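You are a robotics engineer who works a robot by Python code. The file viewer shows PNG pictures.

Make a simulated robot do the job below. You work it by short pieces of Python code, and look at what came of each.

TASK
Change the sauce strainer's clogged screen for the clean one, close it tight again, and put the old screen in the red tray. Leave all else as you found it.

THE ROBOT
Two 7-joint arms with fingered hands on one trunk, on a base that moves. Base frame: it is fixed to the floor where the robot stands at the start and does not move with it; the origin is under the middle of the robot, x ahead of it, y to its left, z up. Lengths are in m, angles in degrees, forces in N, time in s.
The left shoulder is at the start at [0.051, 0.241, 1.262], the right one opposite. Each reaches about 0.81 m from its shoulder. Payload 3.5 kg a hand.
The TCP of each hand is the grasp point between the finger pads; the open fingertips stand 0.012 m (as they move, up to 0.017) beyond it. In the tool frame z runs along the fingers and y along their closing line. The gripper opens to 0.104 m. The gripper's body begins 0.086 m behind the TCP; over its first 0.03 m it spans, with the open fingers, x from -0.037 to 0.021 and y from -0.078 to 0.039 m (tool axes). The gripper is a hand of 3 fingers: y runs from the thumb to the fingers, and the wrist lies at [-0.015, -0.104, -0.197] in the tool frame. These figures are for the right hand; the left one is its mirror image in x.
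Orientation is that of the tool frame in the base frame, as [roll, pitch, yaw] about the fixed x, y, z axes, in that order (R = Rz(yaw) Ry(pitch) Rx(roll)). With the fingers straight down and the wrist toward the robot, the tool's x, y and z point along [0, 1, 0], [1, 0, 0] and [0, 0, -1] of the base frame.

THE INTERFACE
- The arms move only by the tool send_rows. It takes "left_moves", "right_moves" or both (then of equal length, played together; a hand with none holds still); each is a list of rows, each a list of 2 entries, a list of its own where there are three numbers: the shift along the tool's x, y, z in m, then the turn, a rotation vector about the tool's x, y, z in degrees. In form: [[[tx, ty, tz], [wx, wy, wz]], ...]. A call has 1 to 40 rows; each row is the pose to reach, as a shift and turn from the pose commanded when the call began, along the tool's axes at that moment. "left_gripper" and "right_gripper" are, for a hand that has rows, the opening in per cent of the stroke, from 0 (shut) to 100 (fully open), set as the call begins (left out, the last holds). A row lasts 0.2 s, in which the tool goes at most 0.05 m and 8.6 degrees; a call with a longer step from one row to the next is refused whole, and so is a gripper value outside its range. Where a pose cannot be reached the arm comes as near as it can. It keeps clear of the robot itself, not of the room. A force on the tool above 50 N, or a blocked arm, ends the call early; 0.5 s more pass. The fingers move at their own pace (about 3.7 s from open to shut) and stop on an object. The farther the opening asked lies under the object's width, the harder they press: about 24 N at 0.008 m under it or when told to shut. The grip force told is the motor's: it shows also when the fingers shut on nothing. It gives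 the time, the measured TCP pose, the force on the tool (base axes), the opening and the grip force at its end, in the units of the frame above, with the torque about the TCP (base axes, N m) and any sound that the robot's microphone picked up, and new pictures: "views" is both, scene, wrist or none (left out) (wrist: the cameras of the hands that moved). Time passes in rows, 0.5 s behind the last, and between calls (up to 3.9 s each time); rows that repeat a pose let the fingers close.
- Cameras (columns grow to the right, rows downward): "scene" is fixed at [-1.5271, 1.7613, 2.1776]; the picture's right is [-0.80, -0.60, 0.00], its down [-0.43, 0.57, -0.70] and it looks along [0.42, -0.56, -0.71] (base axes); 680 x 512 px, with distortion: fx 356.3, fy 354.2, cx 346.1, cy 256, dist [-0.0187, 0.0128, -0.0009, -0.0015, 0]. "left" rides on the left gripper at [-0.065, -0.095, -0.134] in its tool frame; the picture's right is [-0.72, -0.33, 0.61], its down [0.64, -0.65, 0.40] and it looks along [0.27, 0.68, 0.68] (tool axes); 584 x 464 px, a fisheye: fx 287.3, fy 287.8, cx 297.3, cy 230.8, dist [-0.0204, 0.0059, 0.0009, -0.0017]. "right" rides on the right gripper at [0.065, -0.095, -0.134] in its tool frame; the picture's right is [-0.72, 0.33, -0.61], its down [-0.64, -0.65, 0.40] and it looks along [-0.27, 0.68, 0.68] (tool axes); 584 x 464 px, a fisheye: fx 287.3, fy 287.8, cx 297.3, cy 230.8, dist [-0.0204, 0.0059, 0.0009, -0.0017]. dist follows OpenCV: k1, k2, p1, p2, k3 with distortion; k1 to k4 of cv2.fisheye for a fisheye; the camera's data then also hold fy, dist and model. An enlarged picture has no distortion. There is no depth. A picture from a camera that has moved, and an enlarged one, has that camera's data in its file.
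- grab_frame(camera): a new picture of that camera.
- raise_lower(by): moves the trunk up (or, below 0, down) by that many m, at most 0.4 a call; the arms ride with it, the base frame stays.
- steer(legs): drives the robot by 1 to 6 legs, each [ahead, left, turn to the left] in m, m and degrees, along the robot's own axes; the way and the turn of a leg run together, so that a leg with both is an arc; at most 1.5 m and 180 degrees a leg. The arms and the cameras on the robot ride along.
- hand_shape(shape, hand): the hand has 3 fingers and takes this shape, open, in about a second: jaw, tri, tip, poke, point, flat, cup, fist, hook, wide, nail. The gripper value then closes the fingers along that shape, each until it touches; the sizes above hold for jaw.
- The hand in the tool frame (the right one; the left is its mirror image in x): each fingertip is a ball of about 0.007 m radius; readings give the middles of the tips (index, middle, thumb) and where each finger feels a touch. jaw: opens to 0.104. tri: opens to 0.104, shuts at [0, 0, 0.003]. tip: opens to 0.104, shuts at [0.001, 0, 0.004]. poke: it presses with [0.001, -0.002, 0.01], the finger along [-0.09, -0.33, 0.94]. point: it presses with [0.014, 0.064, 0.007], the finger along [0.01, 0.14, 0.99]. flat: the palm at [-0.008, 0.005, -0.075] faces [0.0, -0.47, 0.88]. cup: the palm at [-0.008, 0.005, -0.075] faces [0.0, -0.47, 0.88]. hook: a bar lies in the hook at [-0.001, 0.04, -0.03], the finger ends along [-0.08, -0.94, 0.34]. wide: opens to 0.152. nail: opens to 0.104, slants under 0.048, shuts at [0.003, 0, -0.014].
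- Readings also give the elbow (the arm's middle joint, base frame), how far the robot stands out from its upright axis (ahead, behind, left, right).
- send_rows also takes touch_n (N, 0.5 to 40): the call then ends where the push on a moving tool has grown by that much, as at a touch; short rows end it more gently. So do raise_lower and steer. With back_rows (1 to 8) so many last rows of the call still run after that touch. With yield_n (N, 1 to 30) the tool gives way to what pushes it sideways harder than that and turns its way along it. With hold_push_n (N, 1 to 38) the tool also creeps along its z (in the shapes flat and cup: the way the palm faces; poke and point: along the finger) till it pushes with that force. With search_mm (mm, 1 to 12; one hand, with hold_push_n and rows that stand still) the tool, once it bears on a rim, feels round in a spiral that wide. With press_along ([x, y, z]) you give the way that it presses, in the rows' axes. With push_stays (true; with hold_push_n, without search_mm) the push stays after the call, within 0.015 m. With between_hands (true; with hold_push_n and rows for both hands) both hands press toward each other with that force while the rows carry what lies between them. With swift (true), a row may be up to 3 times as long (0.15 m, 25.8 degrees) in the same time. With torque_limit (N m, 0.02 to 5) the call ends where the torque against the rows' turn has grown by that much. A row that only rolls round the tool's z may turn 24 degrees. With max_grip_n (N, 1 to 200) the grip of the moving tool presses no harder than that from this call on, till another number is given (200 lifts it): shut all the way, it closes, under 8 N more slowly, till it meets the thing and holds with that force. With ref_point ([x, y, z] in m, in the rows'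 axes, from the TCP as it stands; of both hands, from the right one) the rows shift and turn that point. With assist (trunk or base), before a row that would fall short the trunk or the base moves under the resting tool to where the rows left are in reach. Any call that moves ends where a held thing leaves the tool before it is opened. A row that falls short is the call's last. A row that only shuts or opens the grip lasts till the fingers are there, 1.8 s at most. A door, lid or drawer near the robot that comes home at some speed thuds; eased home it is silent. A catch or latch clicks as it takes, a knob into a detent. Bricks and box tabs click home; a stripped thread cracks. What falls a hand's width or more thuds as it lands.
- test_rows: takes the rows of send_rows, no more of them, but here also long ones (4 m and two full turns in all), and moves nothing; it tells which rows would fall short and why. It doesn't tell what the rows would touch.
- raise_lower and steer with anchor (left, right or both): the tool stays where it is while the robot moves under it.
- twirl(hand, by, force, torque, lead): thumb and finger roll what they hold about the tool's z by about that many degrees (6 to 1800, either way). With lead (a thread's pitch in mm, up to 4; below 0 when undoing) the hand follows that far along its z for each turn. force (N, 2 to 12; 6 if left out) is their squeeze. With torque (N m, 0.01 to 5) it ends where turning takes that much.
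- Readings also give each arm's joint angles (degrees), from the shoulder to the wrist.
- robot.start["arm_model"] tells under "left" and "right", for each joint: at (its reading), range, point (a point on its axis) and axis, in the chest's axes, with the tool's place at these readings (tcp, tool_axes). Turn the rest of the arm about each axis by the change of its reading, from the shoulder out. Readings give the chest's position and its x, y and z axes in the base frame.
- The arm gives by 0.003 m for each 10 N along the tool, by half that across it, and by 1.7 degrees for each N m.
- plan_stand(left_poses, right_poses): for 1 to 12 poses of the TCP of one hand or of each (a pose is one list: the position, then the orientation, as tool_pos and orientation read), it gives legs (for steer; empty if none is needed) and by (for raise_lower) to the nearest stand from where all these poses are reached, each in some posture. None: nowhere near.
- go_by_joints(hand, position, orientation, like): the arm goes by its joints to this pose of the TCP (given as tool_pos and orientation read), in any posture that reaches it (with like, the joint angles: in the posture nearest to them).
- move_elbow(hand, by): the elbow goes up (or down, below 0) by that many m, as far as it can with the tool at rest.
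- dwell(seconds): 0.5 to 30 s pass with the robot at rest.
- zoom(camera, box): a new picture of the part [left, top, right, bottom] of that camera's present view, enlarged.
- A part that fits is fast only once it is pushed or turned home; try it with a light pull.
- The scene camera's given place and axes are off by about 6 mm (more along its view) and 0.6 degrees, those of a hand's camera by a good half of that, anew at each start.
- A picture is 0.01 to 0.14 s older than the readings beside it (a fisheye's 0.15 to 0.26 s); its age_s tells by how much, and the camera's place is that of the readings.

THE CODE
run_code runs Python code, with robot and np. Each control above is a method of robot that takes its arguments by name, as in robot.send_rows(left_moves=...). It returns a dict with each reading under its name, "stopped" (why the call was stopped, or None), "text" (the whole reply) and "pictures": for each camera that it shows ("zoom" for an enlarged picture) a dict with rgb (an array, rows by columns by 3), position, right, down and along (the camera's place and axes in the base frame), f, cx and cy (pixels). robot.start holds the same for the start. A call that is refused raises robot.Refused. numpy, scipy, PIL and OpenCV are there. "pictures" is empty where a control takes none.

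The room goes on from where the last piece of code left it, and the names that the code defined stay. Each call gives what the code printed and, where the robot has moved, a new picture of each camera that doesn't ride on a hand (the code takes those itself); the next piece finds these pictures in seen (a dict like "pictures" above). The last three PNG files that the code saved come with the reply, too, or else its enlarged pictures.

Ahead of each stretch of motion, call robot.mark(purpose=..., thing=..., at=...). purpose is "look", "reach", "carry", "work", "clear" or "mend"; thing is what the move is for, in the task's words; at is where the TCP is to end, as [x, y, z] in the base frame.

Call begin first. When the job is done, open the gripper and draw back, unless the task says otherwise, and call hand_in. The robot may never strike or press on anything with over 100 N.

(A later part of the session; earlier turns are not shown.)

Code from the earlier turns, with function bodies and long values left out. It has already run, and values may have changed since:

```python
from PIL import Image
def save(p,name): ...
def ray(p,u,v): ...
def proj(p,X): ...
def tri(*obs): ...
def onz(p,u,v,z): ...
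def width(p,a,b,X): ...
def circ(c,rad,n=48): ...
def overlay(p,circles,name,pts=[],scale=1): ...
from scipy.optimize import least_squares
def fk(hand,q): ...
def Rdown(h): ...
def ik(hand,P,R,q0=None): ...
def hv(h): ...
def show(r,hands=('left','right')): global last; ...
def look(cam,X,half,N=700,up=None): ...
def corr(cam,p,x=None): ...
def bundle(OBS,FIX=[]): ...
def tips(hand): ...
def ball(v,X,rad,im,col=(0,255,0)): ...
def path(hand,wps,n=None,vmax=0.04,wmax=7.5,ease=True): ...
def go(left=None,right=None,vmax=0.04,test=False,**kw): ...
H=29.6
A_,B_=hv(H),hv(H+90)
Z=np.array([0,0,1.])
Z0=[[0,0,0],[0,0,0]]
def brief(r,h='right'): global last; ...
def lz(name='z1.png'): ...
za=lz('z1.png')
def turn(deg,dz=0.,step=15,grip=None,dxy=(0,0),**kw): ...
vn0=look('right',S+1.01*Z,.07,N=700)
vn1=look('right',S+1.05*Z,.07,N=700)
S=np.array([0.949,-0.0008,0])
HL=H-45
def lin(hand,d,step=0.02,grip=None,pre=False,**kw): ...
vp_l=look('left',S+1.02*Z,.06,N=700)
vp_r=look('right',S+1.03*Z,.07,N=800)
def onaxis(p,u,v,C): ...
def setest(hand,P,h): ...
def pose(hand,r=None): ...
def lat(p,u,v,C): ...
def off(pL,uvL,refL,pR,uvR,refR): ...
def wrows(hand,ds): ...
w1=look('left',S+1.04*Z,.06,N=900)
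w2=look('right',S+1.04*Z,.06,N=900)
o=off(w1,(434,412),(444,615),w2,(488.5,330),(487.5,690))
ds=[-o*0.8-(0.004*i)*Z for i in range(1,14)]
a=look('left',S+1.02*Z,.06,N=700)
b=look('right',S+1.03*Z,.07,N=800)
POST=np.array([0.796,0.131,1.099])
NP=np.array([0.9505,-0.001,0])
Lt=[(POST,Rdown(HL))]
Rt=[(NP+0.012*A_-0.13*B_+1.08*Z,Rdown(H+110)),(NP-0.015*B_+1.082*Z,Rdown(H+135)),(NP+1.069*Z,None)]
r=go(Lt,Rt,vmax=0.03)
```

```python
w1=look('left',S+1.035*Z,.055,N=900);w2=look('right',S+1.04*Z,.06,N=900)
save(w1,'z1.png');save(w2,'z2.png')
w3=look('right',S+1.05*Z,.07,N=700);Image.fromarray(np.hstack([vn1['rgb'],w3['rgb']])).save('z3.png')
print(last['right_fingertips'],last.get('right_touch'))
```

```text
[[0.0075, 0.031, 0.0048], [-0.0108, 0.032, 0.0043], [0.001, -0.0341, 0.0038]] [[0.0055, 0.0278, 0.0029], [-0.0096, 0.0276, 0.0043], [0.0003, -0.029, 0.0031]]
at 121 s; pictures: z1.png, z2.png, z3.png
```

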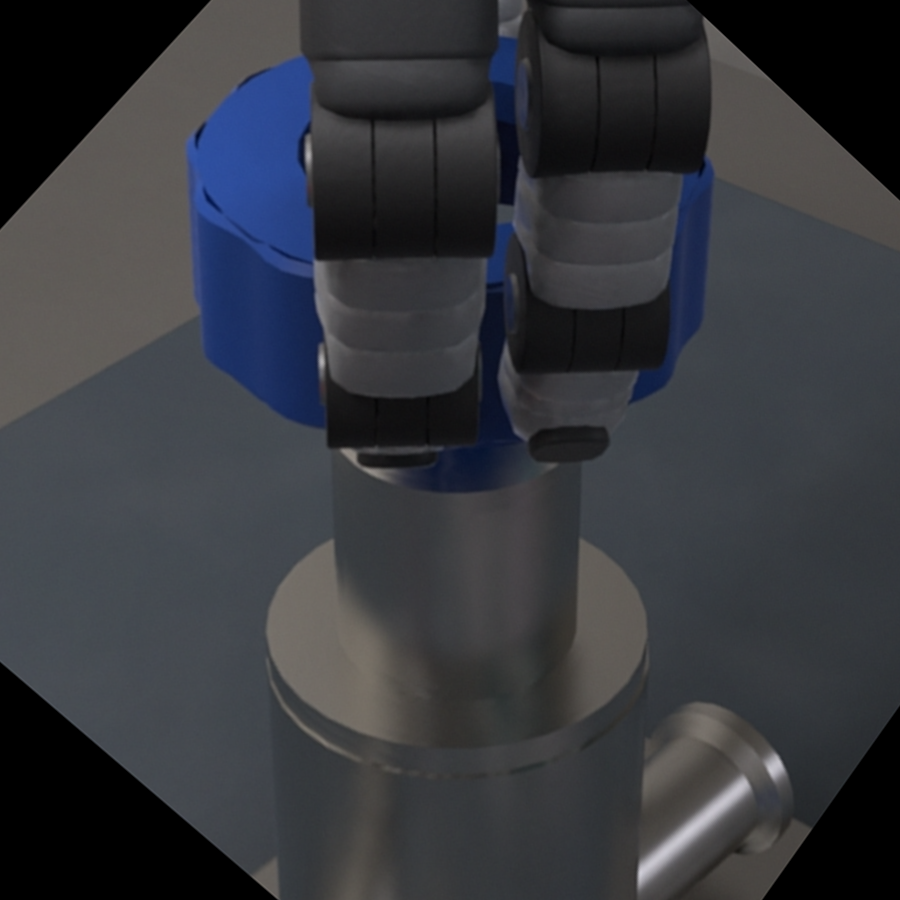

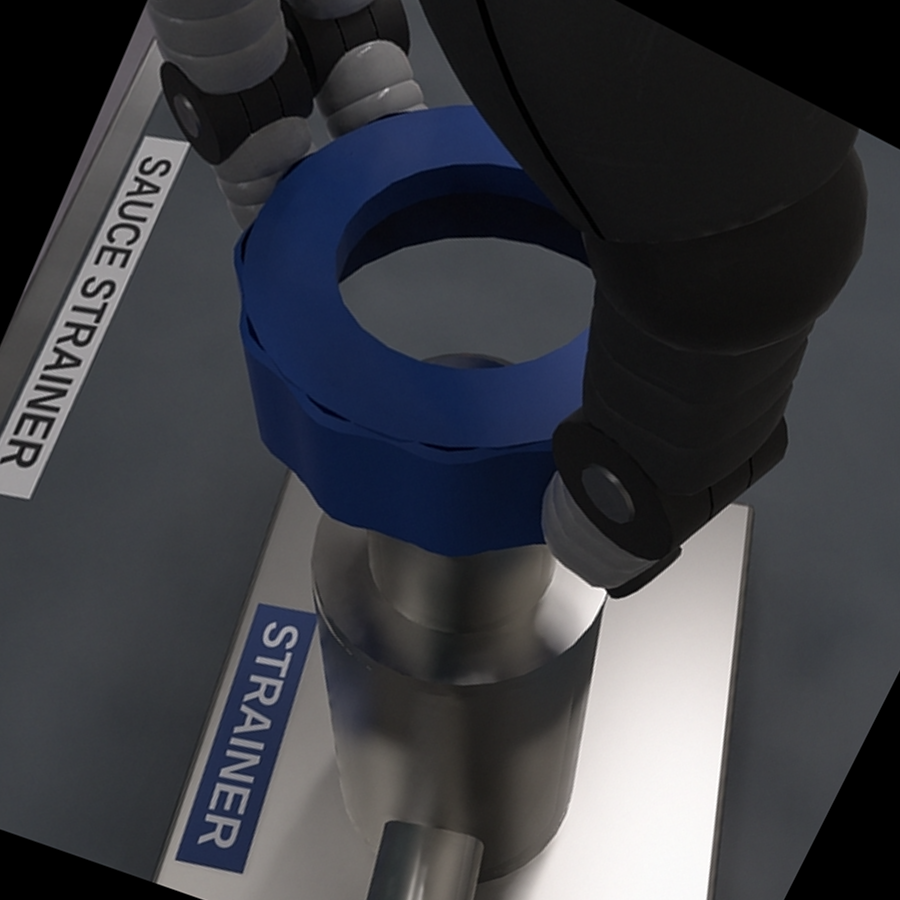

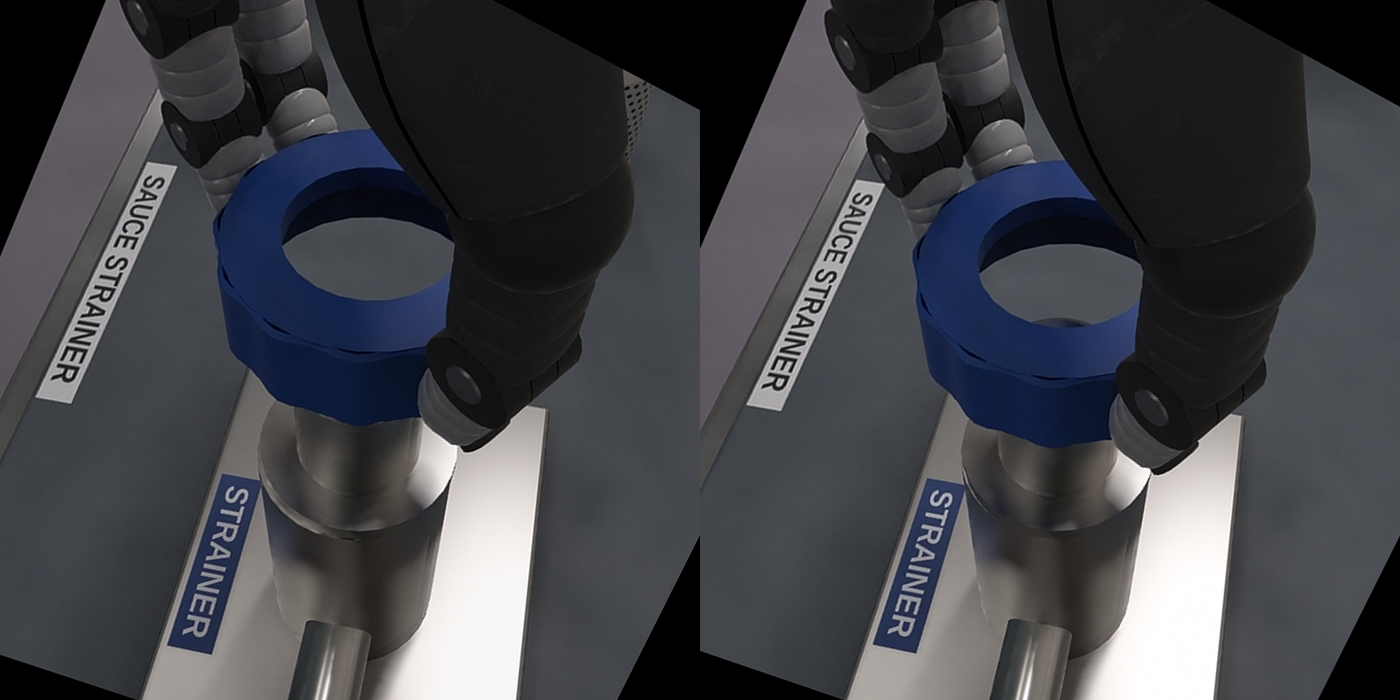

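```python
c1,c2=corr('left',w1),corr('right',w2)
def cres(p,pts,C,n,rad):
    out=[]
    for u,v in pts:
        o,d=ray(p,u,v);X=o+d*((C-o)@n)/(d@n);out.append(np.linalg.norm(X-C)-rad)
    return out
fl2=[(311,560),(316,595),(335,632),(380,668),(430,684),(470,686),(520,676),(565,650),(595,615),(607,590)]
fl1=[(267,625),(280,580),(310,552),(332,540),(582,540),(620,568),(648,625),(630,680),(580,723),(520,743),(457,748),(390,742),(330,718),(285,678)]
ho2=[(337,262),(345,228),(370,198),(410,175),(470,164),(520,168),(340,290),(360,327),(400,355),(450,368),(500,368),(550,353),(585,330)]
ou2=[(244,262),(262,210),(300,163),(350,130),(410,110),(470,105),(250,320),(285,378),(345,420),(410,442),(470,447),(530,441)]
ou1=[(196,152),(205,122),(240,85),(270,68),(205,195),(245,236),(305,262),(497,285),(704,165)]
F1=least_squares(lambda x:np.array(cres(c1,fl1,np.r_[x[:2],1.009],Z,x[2]))*1e3,[.949,0,.0235],x_scale=1e-3).x
F2=least_squares(lambda x:np.array(cres(c2,fl2,np.r_[x[:2],1.009],Z,x[2]))*1e3,[.949,0,.0235],x_scale=1e-3).x
print(F1,F2)
def f(x):
    n=np.array([x[3],x[4],1]);n/=np.linalg.norm(n)
    C1=np.r_[F1[:2]+x[:2],x[2]];C2=np.r_[F2[:2]+x[:2],x[2]]
    return np.array(cres(c2,ho2,C2,n,x[5])+cres(c2,ou2,C2,n,x[6])+cres(c1,ou1,C1,n,x[6]))*1e3
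s=least_squares(f,[0,0,1.074,0,0,.016,.028],x_scale=1e-3);print(s.x,np.degrees(s.x[3:5]),np.abs(s.fun).mean())
```

```text
[0.9483 0.0011 0.0236] [0.9517 0.0015 0.0233]
[ 0.0017  0.0005  1.0752 -0.0185 -0.0058  0.0168  0.0279] [-1.058 -0.333] 0.15097749312379521
at 121 s; pictures: none, as the robot has not moved
```

```python
P,R=pose('right');o=np.array([0.0007,0.0005,0]);w=np.cross([-0.013,-0.004,1],Z)
rows=[[(R.T@(-o-0.004*i*Z)).tolist(),np.degrees(R.T@w).tolist()] for i in range(1,17)]
r=brief(robot.send_rows(right_moves=rows,touch_n=4));print(r['right_fingertips'],r.get('right_touch'))
w1=look('left',S+1.01*Z,.07,N=700);w2=look('right',S+1.01*Z,.07,N=700)
save(w1,'z1.png');Image.fromarray(np.hstack([vn0['rgb'],w2['rgb']])).save('z2.png')
```

```text
t 124.1 | stopped in row 13 (right hand): the force on the tool changed by as much as was asked; the commanded pose now lies on the row's line, as far along as the tool got | P [0.9502, -0.0025, 1.0222] O [179.7, -0.5, -105.5] F [0.2, 0.2, 1.3]  M [-0.04, 0.06, -0.01] gap 0.0489 grip 15.8 ["stopped in row 13 (right hand): the force on the tool changed by as much as was asked; the commanded pose now lies on the row's line, as far along as the tool got"]
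[[0.0059, 0.0306, 0.0034], [-0.0108, 0.032, 0.0043], [0.001, -0.0341, 0.0038]] [[0.005, 0.0271, 0.0037], [-0.0099, 0.028, 0.0041], [0.0005, -0.0298, 0.0028]]
at 124 s; pictures: scene, z1.png, z2.png
```

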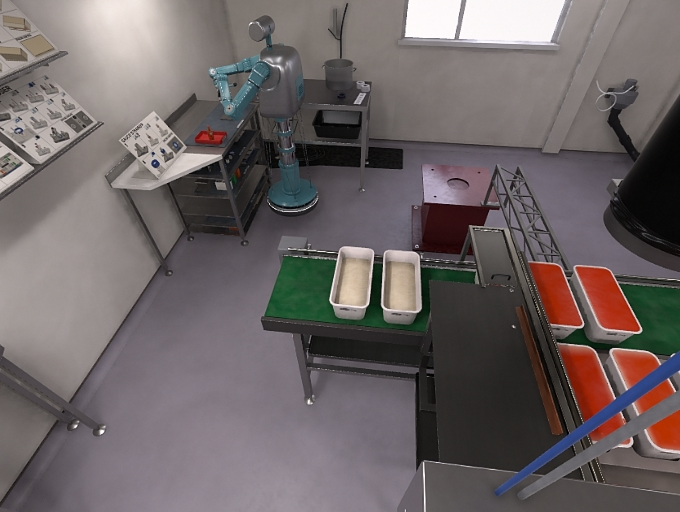

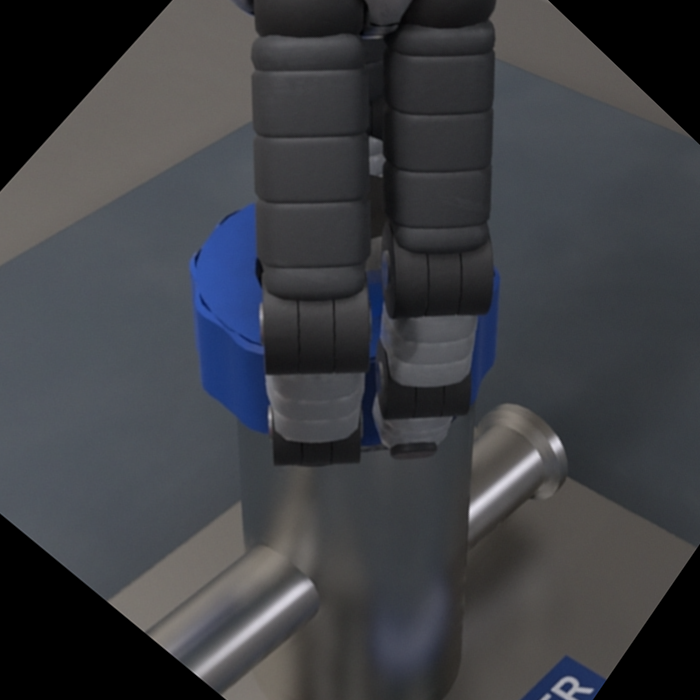

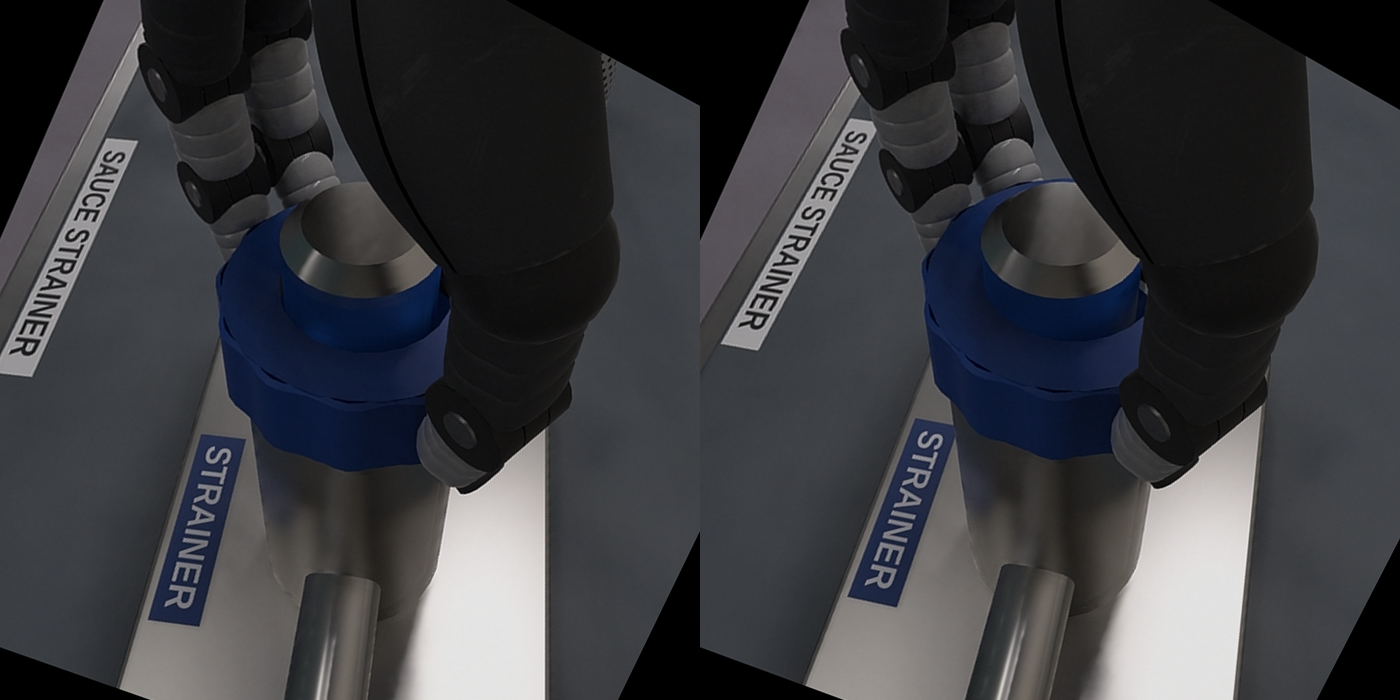

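```python
w1=look('left',S+1.015*Z,.045,N=900);w2=look('right',S+1.02*Z,.045,N=900)
def bright(v,g=0.65): return (255*(v['rgb']/255.)**g).astype(np.uint8)
Image.fromarray(bright(w1)).save('z1.png');Image.fromarray(bright(w2,.55)).save('z2.png')
```

```text
at 124 s; pictures: z1.png, z2.png
```

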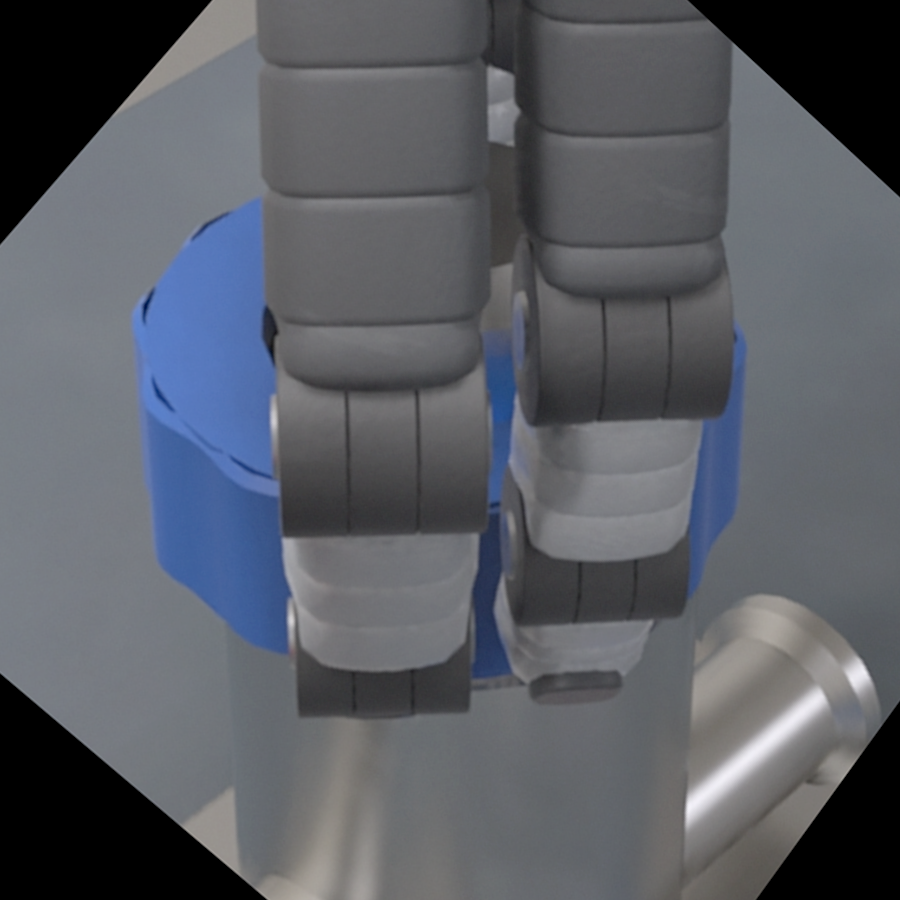

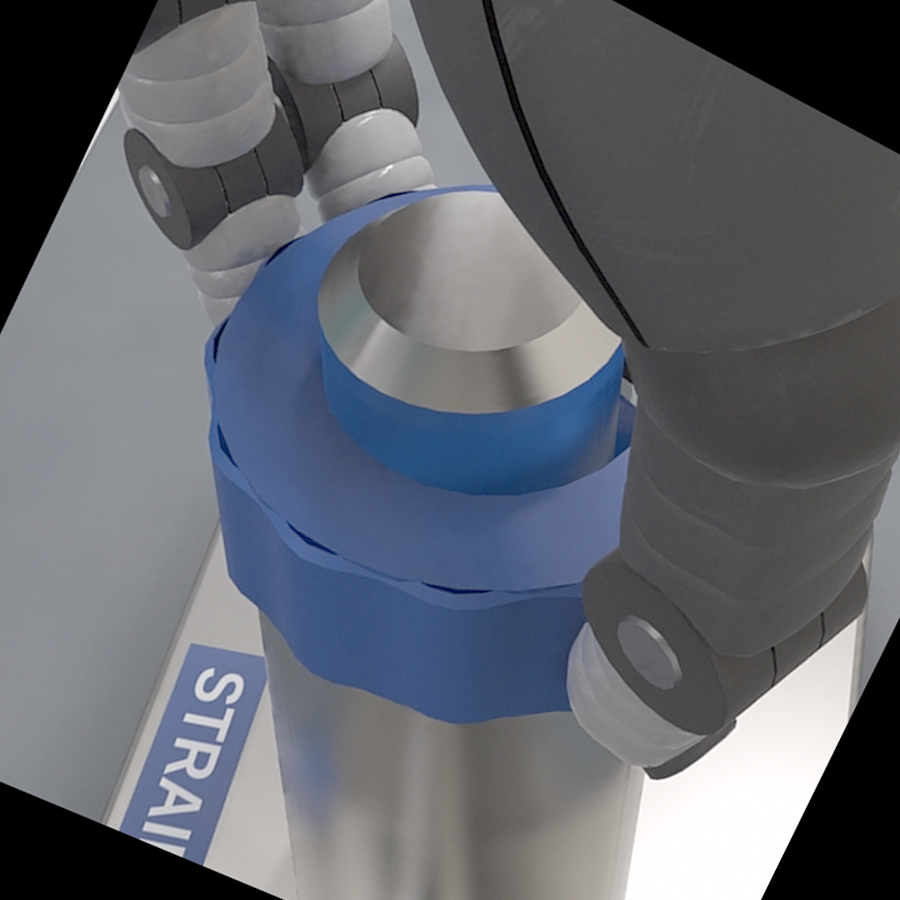

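```python
o=0.0020*A_+0.0006*B_
ds=[-o*0.6+0.0004*Z,-o]+[-o-0.002*i*Z for i in range(1,7)]
r=brief(robot.send_rows(right_moves=wrows('right',ds),touch_n=5));print(r['right_fingertips'],r.get('right_touch'))
```

```text
t 126.3 | stopped in row 8 (right hand): the force on the tool changed by as much as was asked; the commanded pose now lies on the row's line, as far along as the tool got | P [0.9484, -0.0038, 1.0155] O [179.6, -0.5, -105.5] F [-0.1, 0.7, 2.6]  M [-0.01, 0.03, -0.02] gap 0.0489 grip 15.8 ["stopped in row 8 (right hand): the force on the tool changed by as much as was asked; the commanded pose now lies on the row's line, as far along as the tool got"]
[[0.0059, 0.0306, 0.0034], [-0.0108, 0.032, 0.0043], [0.001, -0.0341, 0.0038]] [[0.0051, 0.0273, 0.0043], [-0.0104, 0.0278, 0.0043], [-0.0005, -0.0286, 0.0029]]
at 126 s; pictures: scene
```

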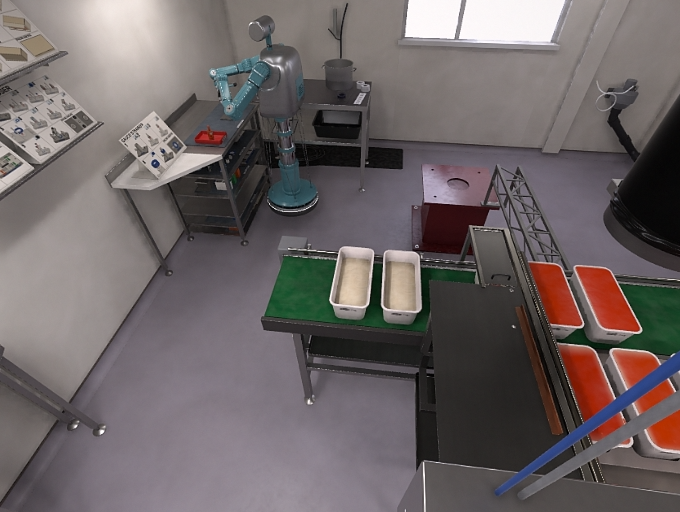

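```python
w1=look('left',S+1.015*Z,.045,N=900);w2=look('right',S+1.02*Z,.045,N=900)
Image.fromarray(bright(w1)).save('z1.png');Image.fromarray(bright(w2,.55)).save('z2.png')
```

```text
at 126 s; pictures: z1.png, z2.png
```

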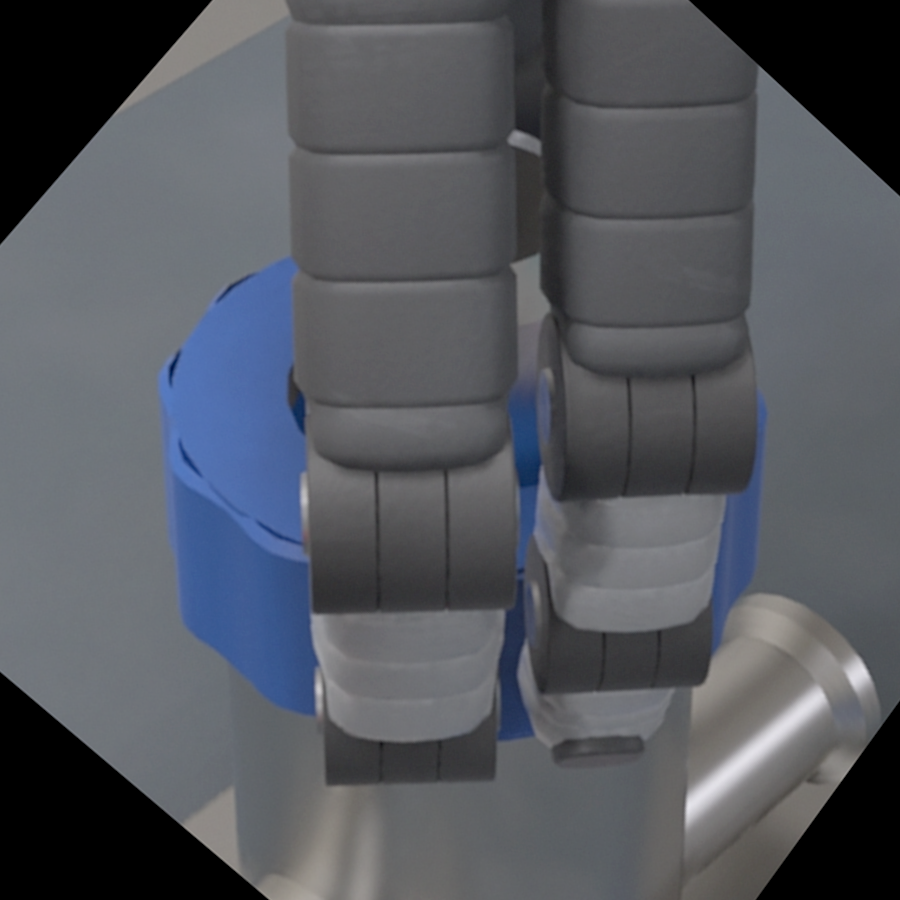

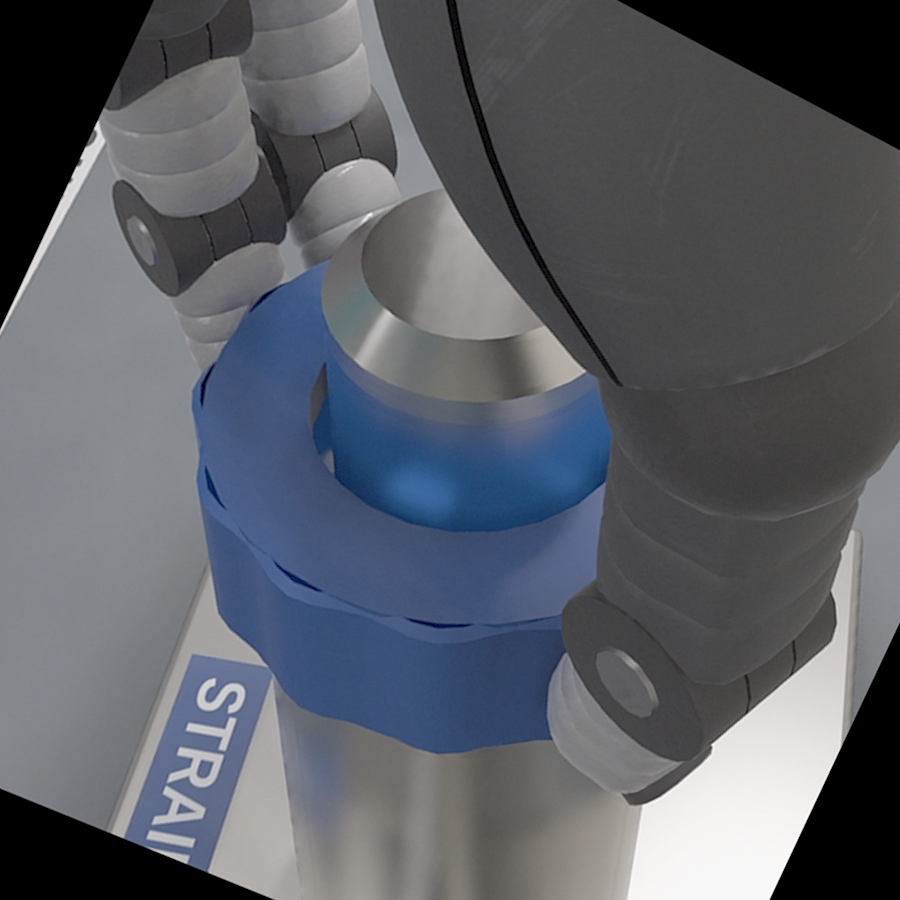

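```python
robot.mark(purpose='work',thing='blue nut of the sauce strainer',at=(S+1.007*Z).tolist())
REF=[-0.0007,-0.0006,0]
r=turn(-135,-0.0014,step=12,torque_limit=0.3);ON=135
print(r['right_fingertips'],r.get('right_touch'))
ims=[look('left',S+1.01*Z,.055,N=500)['rgb'],look('right',S+1.01*Z,.055,N=500)['rgb']]
Image.fromarray(np.hstack(ims)).save('z1.png');zb=lz('z2.png')
```

```text
t 129.1 | None | P [0.9492, 0.0017, 1.0152] O [-179.8, -0.5, 119.6] F [-0.2, 6.2, -0.5]  M [0.08, -0.12, 0.03] gap 0.0487 grip 15.5 []
[[0.0073, 0.0314, 0.0038], [-0.0107, 0.0332, 0.0037], [0.0018, -0.0326, 0.0031]] [[0.0058, 0.0282, 0.004], [-0.0105, 0.0282, 0.0037], [0.001, -0.0278, 0.0033]]
at 129 s; pictures: scene, z1.png, z2.png
```

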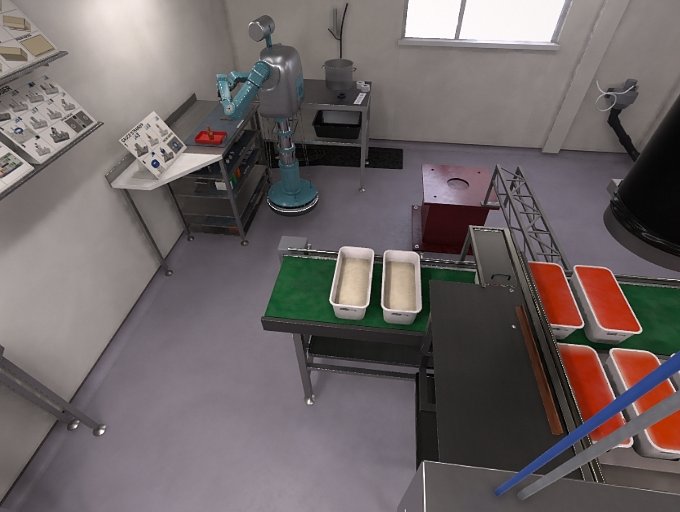

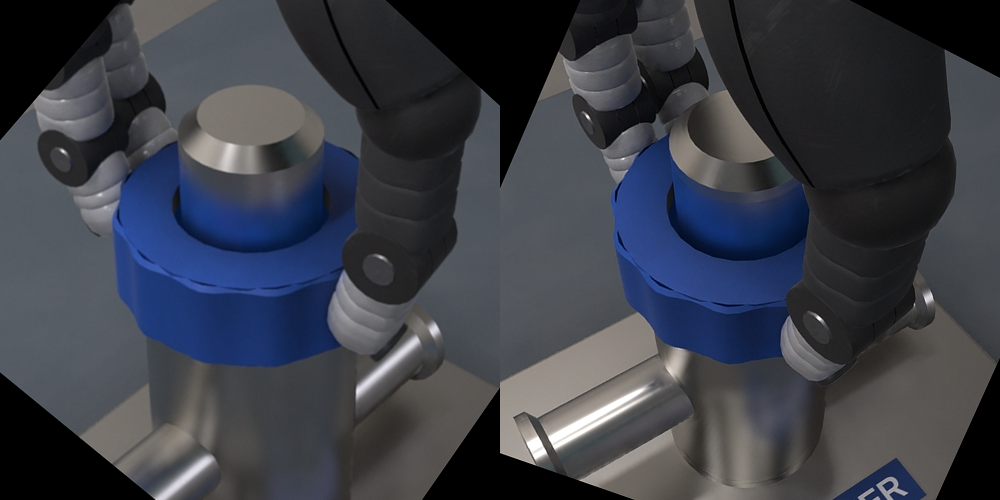

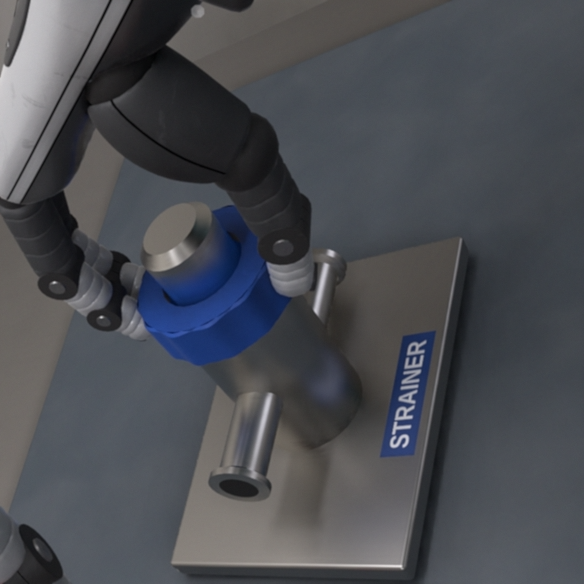

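```python
REF=[-0.0005,0.0004,0]
ims=[];F=np.array(last['right_contact_force'][:2])
for k in range(4):
    r=turn(135,0,step=22.5,grip=63,dxy=tuple(np.clip(F*0.00014,-.001,.001)))
    r=turn(-135,-0.0012,step=17,grip=42,torque_limit=0.3);ON+=135
    F=np.array(r['right_contact_force'][:2])
    ims.append(look('left',S+1.01*Z,.055,N=500)['rgb'])
    if r['stopped']: break
print(ON)
Image.fromarray(np.hstack(ims)).save('z1.png');zb=lz('z2.png')
```

```text
t 133.4 | None | P [0.9519, -0.0021, 1.0135] O [179.4, -0.6, -105.2] F [-0.2, -0.1, 0.0]  M [0.02, -0.03, -0.02] gap 0.0653 grip 0.1 []
t 136.1 | None | P [0.949, 0.0003, 1.012] O [-179.7, -0.3, 119.7] F [-0.2, 3.8, -1.0]  M [0.07, -0.08, 0.06] gap 0.0495 grip 17.5 []
t 138.9 | None | P [0.9511, -0.0014, 1.0132] O [179.2, -0.5, -105.3] F [0.2, -0.7, -0.7]  M [0.07, -0.02, -0.02] gap 0.0679 grip 0.1 []
t 142.3 | None | P [0.9507, 0.0008, 1.0117] O [-179.6, -0.1, 119.6] F [1.1, 3.6, 0.0]  M [0.13, -0.16, 0.02] gap 0.0495 grip 16.7 []
t 145.1 | None | P [0.9491, -0.0006, 1.013] O [179.0, -0.3, -105.4] F [0.1, 0.3, -0.7]  M [-0.01, 0.0, -0.01] gap 0.0663 grip 0.1 []
t 147.8 | None | P [0.9505, 0.0014, 1.0112] O [-179.8, 0.1, 119.8] F [-0.7, 1.2, 0.3]  M [0.06, -0.12, 0.06] gap 0.0491 grip 17.6 []
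t 150.8 | None | P [0.9509, -0.0024, 1.0109] O [179.2, -0.7, -105.4] F [-0.6, -0.8, 0.3]  M [0.01, 0.01, 0.02] gap 0.0669 grip 0.1 []
t 153.5 | None | P [0.9489, 0.0017, 1.0106] O [-179.7, -0.4, 119.6] F [-0.3, 4.7, 0.0]  M [0.12, -0.17, 0.02] gap 0.0492 grip 16.9 []
675
at 153 s; pictures: scene, z1.png, z2.png
```

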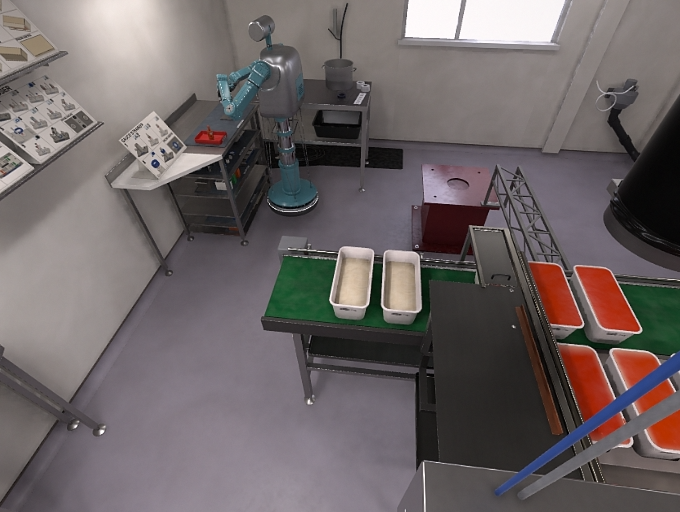

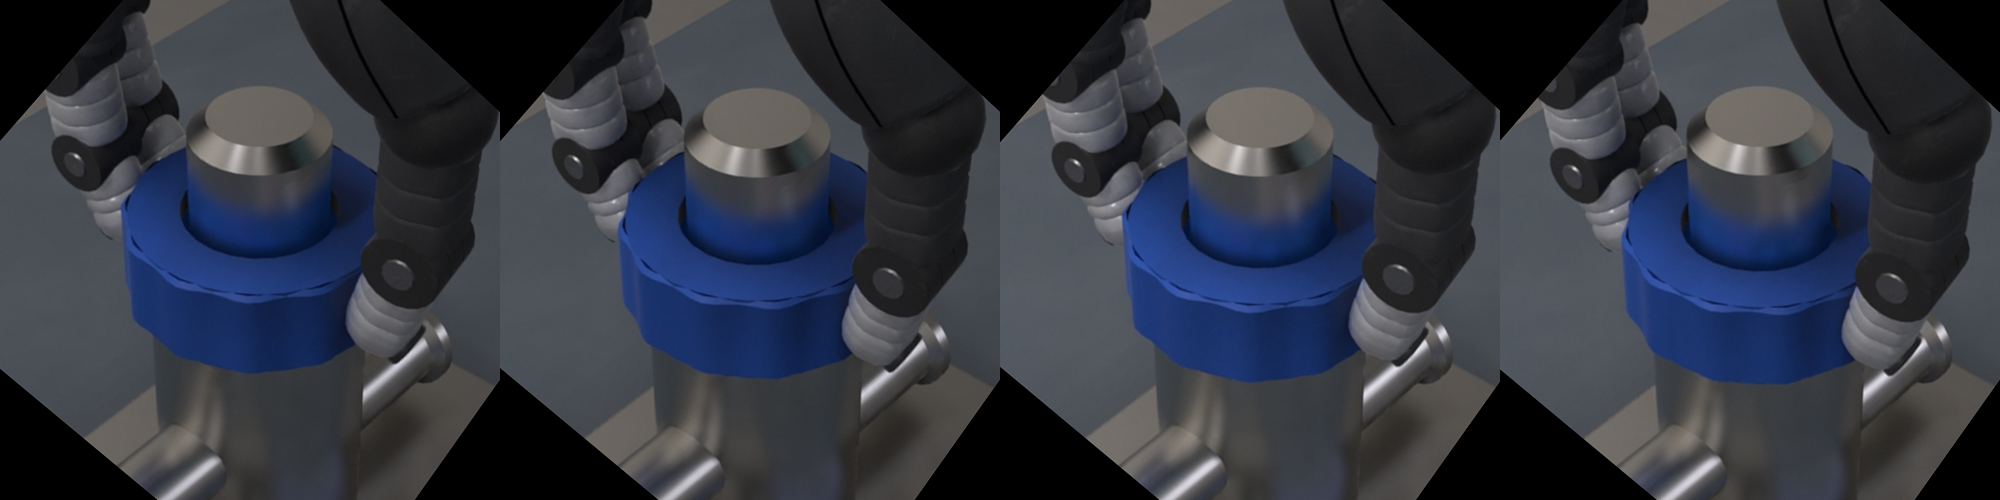

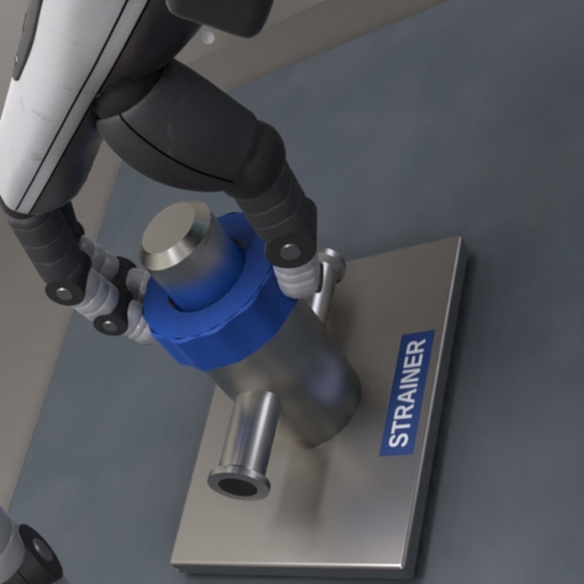

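```python
ims=[]
for k in range(3):
    r=turn(135,0,step=22.5,grip=63,dxy=tuple(np.clip(F*0.00008,-.0005,.0005)))
    r=turn(-135,-0.0011,step=[15,11,7.5][k],grip=38,torque_limit=0.25)
    ON+=((254.6-r['right_orientation'][2]+180)%360-180)
    F=np.array(r['right_contact_force'][:2])
    ims.append(look('left',S+1.01*Z,.055,N=500)['rgb'])
    if r['stopped'] or r['right_moment'][2]>0.15: break
print(ON,r['right_fingertips'],r.get('right_touch'))
Image.fromarray(np.hstack(ims)).save('z1.png');zb=lz('z2.png')
save(look('right',S+.99*Z,.1,N=900),'z3.png')
```

```text
t 157.4 | None | P [0.9521, -0.002, 1.0089] O [179.2, -0.7, -105.3] F [0.0, -0.1, -0.4]  M [0.0, -0.03, 0.01] gap 0.0669 grip 0.1 []
t 160.5 | None | P [0.95, 0.0004, 1.0083] O [-179.6, -0.3, 119.7] F [2.5, 0.8, -0.1]  M [0.09, -0.18, 0.04] gap 0.0465 grip 20.9 []
t 163.5 | None | P [0.9506, -0.0003, 1.0082] O [179.2, -0.2, -105.1] F [0.0, -0.3, -0.1]  M [0.01, 0.0, 0.01] gap 0.0671 grip 0.1 []
t 168.0 | None | P [0.95, -0.0005, 1.007] O [-179.5, -0.3, 119.4] F [-0.5, -0.9, 0.9]  M [0.14, -0.15, -0.01] gap 0.0467 grip 22.0 []
t 171.5 | None | P [0.9512, -0.0001, 1.0079] O [179.3, -0.5, -105.8] F [0.3, 0.7, 0.8]  M [0.04, 0.0, 0.0] gap 0.0683 grip 0.2 []
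t 176.4 | None | P [0.9511, 0.0001, 1.0051] O [-179.6, 0.0, 119.8] F [0.9, -1.3, 0.1]  M [0.08, -0.17, 0.02] gap 0.0463 grip 19.6 []
1079.8999999999999 [[0.0064, 0.0312, 0.0041], [-0.0121, 0.03, 0.0037], [-0.0008, -0.0349, 0.0034]] [[0.0059, 0.028, 0.0038], [-0.0097, 0.0267, 0.0044], [0.0004, -0.0298, 0.0032]]
at 176 s; pictures: scene, z1.png, z2.png, z3.png
```

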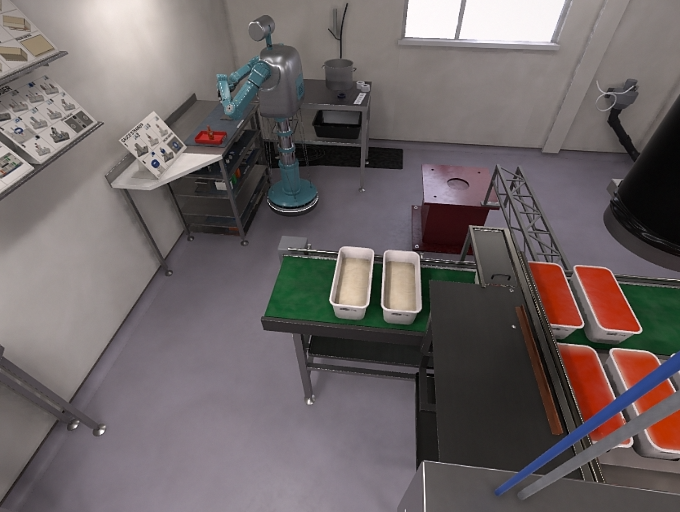

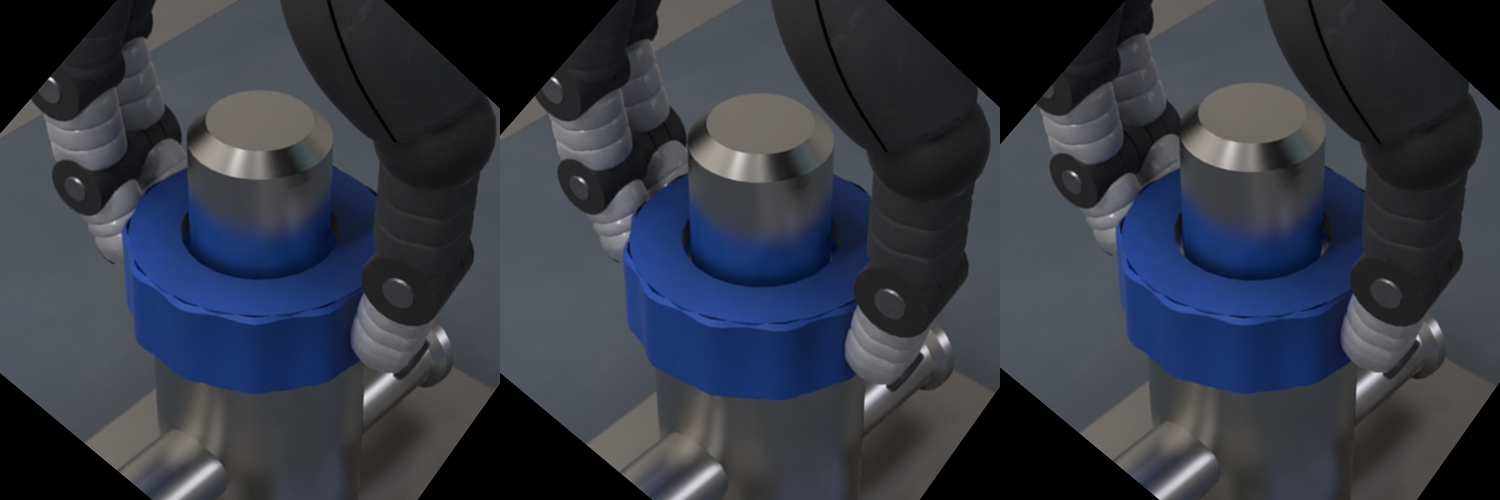

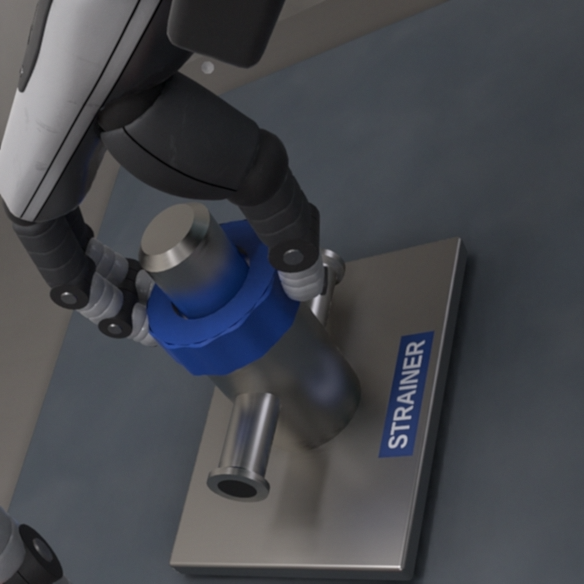

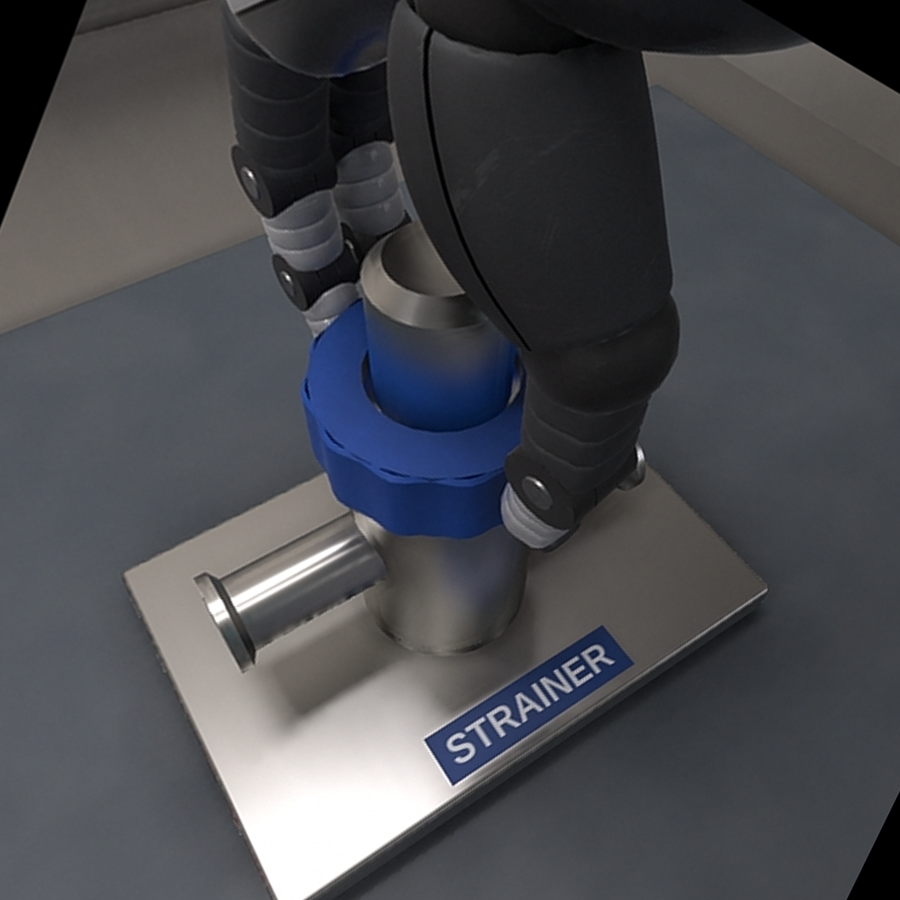

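```python
r=turn(90,0.001,step=22.5,grip=63);y0=r['right_orientation'][2]
r=turn(-90,-0.0005,step=5,grip=36,torque_limit=0.35)
print((y0-r['right_orientation'][2])%360,r['right_fingertips'],r.get('right_touch'));print(r['text'])
zb=lz('z2.png');Image.fromarray(np.hstack([za['rgb'],zb['rgb']])).save('z2.png')
save(look('right',S+.99*Z,.1,N=900),'z3.png')
```

```text
t 178.9 | None | P [0.9501, 0.0005, 1.0071] O [179.9, -1.1, -150.1] F [1.0, -0.4, 0.0]  M [0.03, -0.01, 0.0] gap 0.0659 grip 0.0 []
t 181.9 | stopped in row 9 (right hand): the torque grew by the amount asked; the commanded pose is now the measured one | P [0.95, -0.0008, 1.0064] O [-179.8, -0.8, 175.9] F [-0.5, -1.5, -0.4]  M [0.01, 0.04, 0.41] gap 0.0455 grip 23.5 ['stopped in row 9 (right hand): the torque grew by the amount asked; the commanded pose is now the measured one']
34.0 [[0.0068, 0.0305, 0.0034], [-0.0113, 0.0312, 0.0039], [-0.0028, -0.0346, 0.0032]] [[0.0061, 0.0274, 0.0042], [-0.01, 0.0273, 0.0034], [-0.0019, -0.0296, 0.0021]]
t: 181.9
left_tool_pos: [0.7964, 0.1318, 1.0985]
left_orientation: [179.9, -0.1, 74.4]
left_contact_force: [-0.4, -0.3, 0.1]
left_moment: [0.03, -0.01, 0.03]
left_finger_gap: 0.0418
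left_grip_force: 0.1
left_shape: jaw
left_fingertips: [[-0.0058, 0.0297, 0.0036], [0.0115, 0.029, 0.0042], [-0.0008, -0.0298, 0.0024]]
left_joint angles: [36.8, 36.7, -39.2, 127.8, 47.2, -85.3, 17.2]
left_elbow: [0.4856, 0.2974, 1.1659]
right_tool_pos: [0.95, -0.0008, 1.0064]
right_orientation: [-179.8, -0.8, 175.9]
right_contact_force: [-0.5, -1.5, -0.4]
right_moment: [0.01, 0.04, 0.41]
right_finger_gap: 0.0455
right_grip_force: 23.5
right_shape: jaw
right_fingertips: [[0.0068, 0.0305, 0.0034], [-0.0113, 0.0312, 0.0039], [-0.0028, -0.0346, 0.0032]]
right_touch: [[0.0061, 0.0274, 0.0042], [-0.01, 0.0273, 0.0034], [-0.0019, -0.0296, 0.0021]]
right_joint angles: [75.2, 35.1, -96.6, 94.0, 72.6, -38.3, 4.5]
right_elbow: [0.9283, -0.3714, 1.2842]
right joints allow a turn about the tool's z of: [180.0, -90.0]
trunk travel left (down, up): [-0.458, 0.296]
robot x, y, heading: [0.4935, -0.1507, 27.2]
stands out: [0.525, 0.24, 0.481, 0.458]
chest position: [0.5075, -0.1468, 1.3642]
chest axes: [[0.8885, 0.4574, -0.0359], [-0.4577, 0.8891, 0.0001], [0.0319, 0.0163, 0.9994]]
stopped in row 9 (right hand): the torque grew by the amount asked; the commanded pose is now the measured one
at 182 s; pictures: scene, z2.png, z3.png
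```

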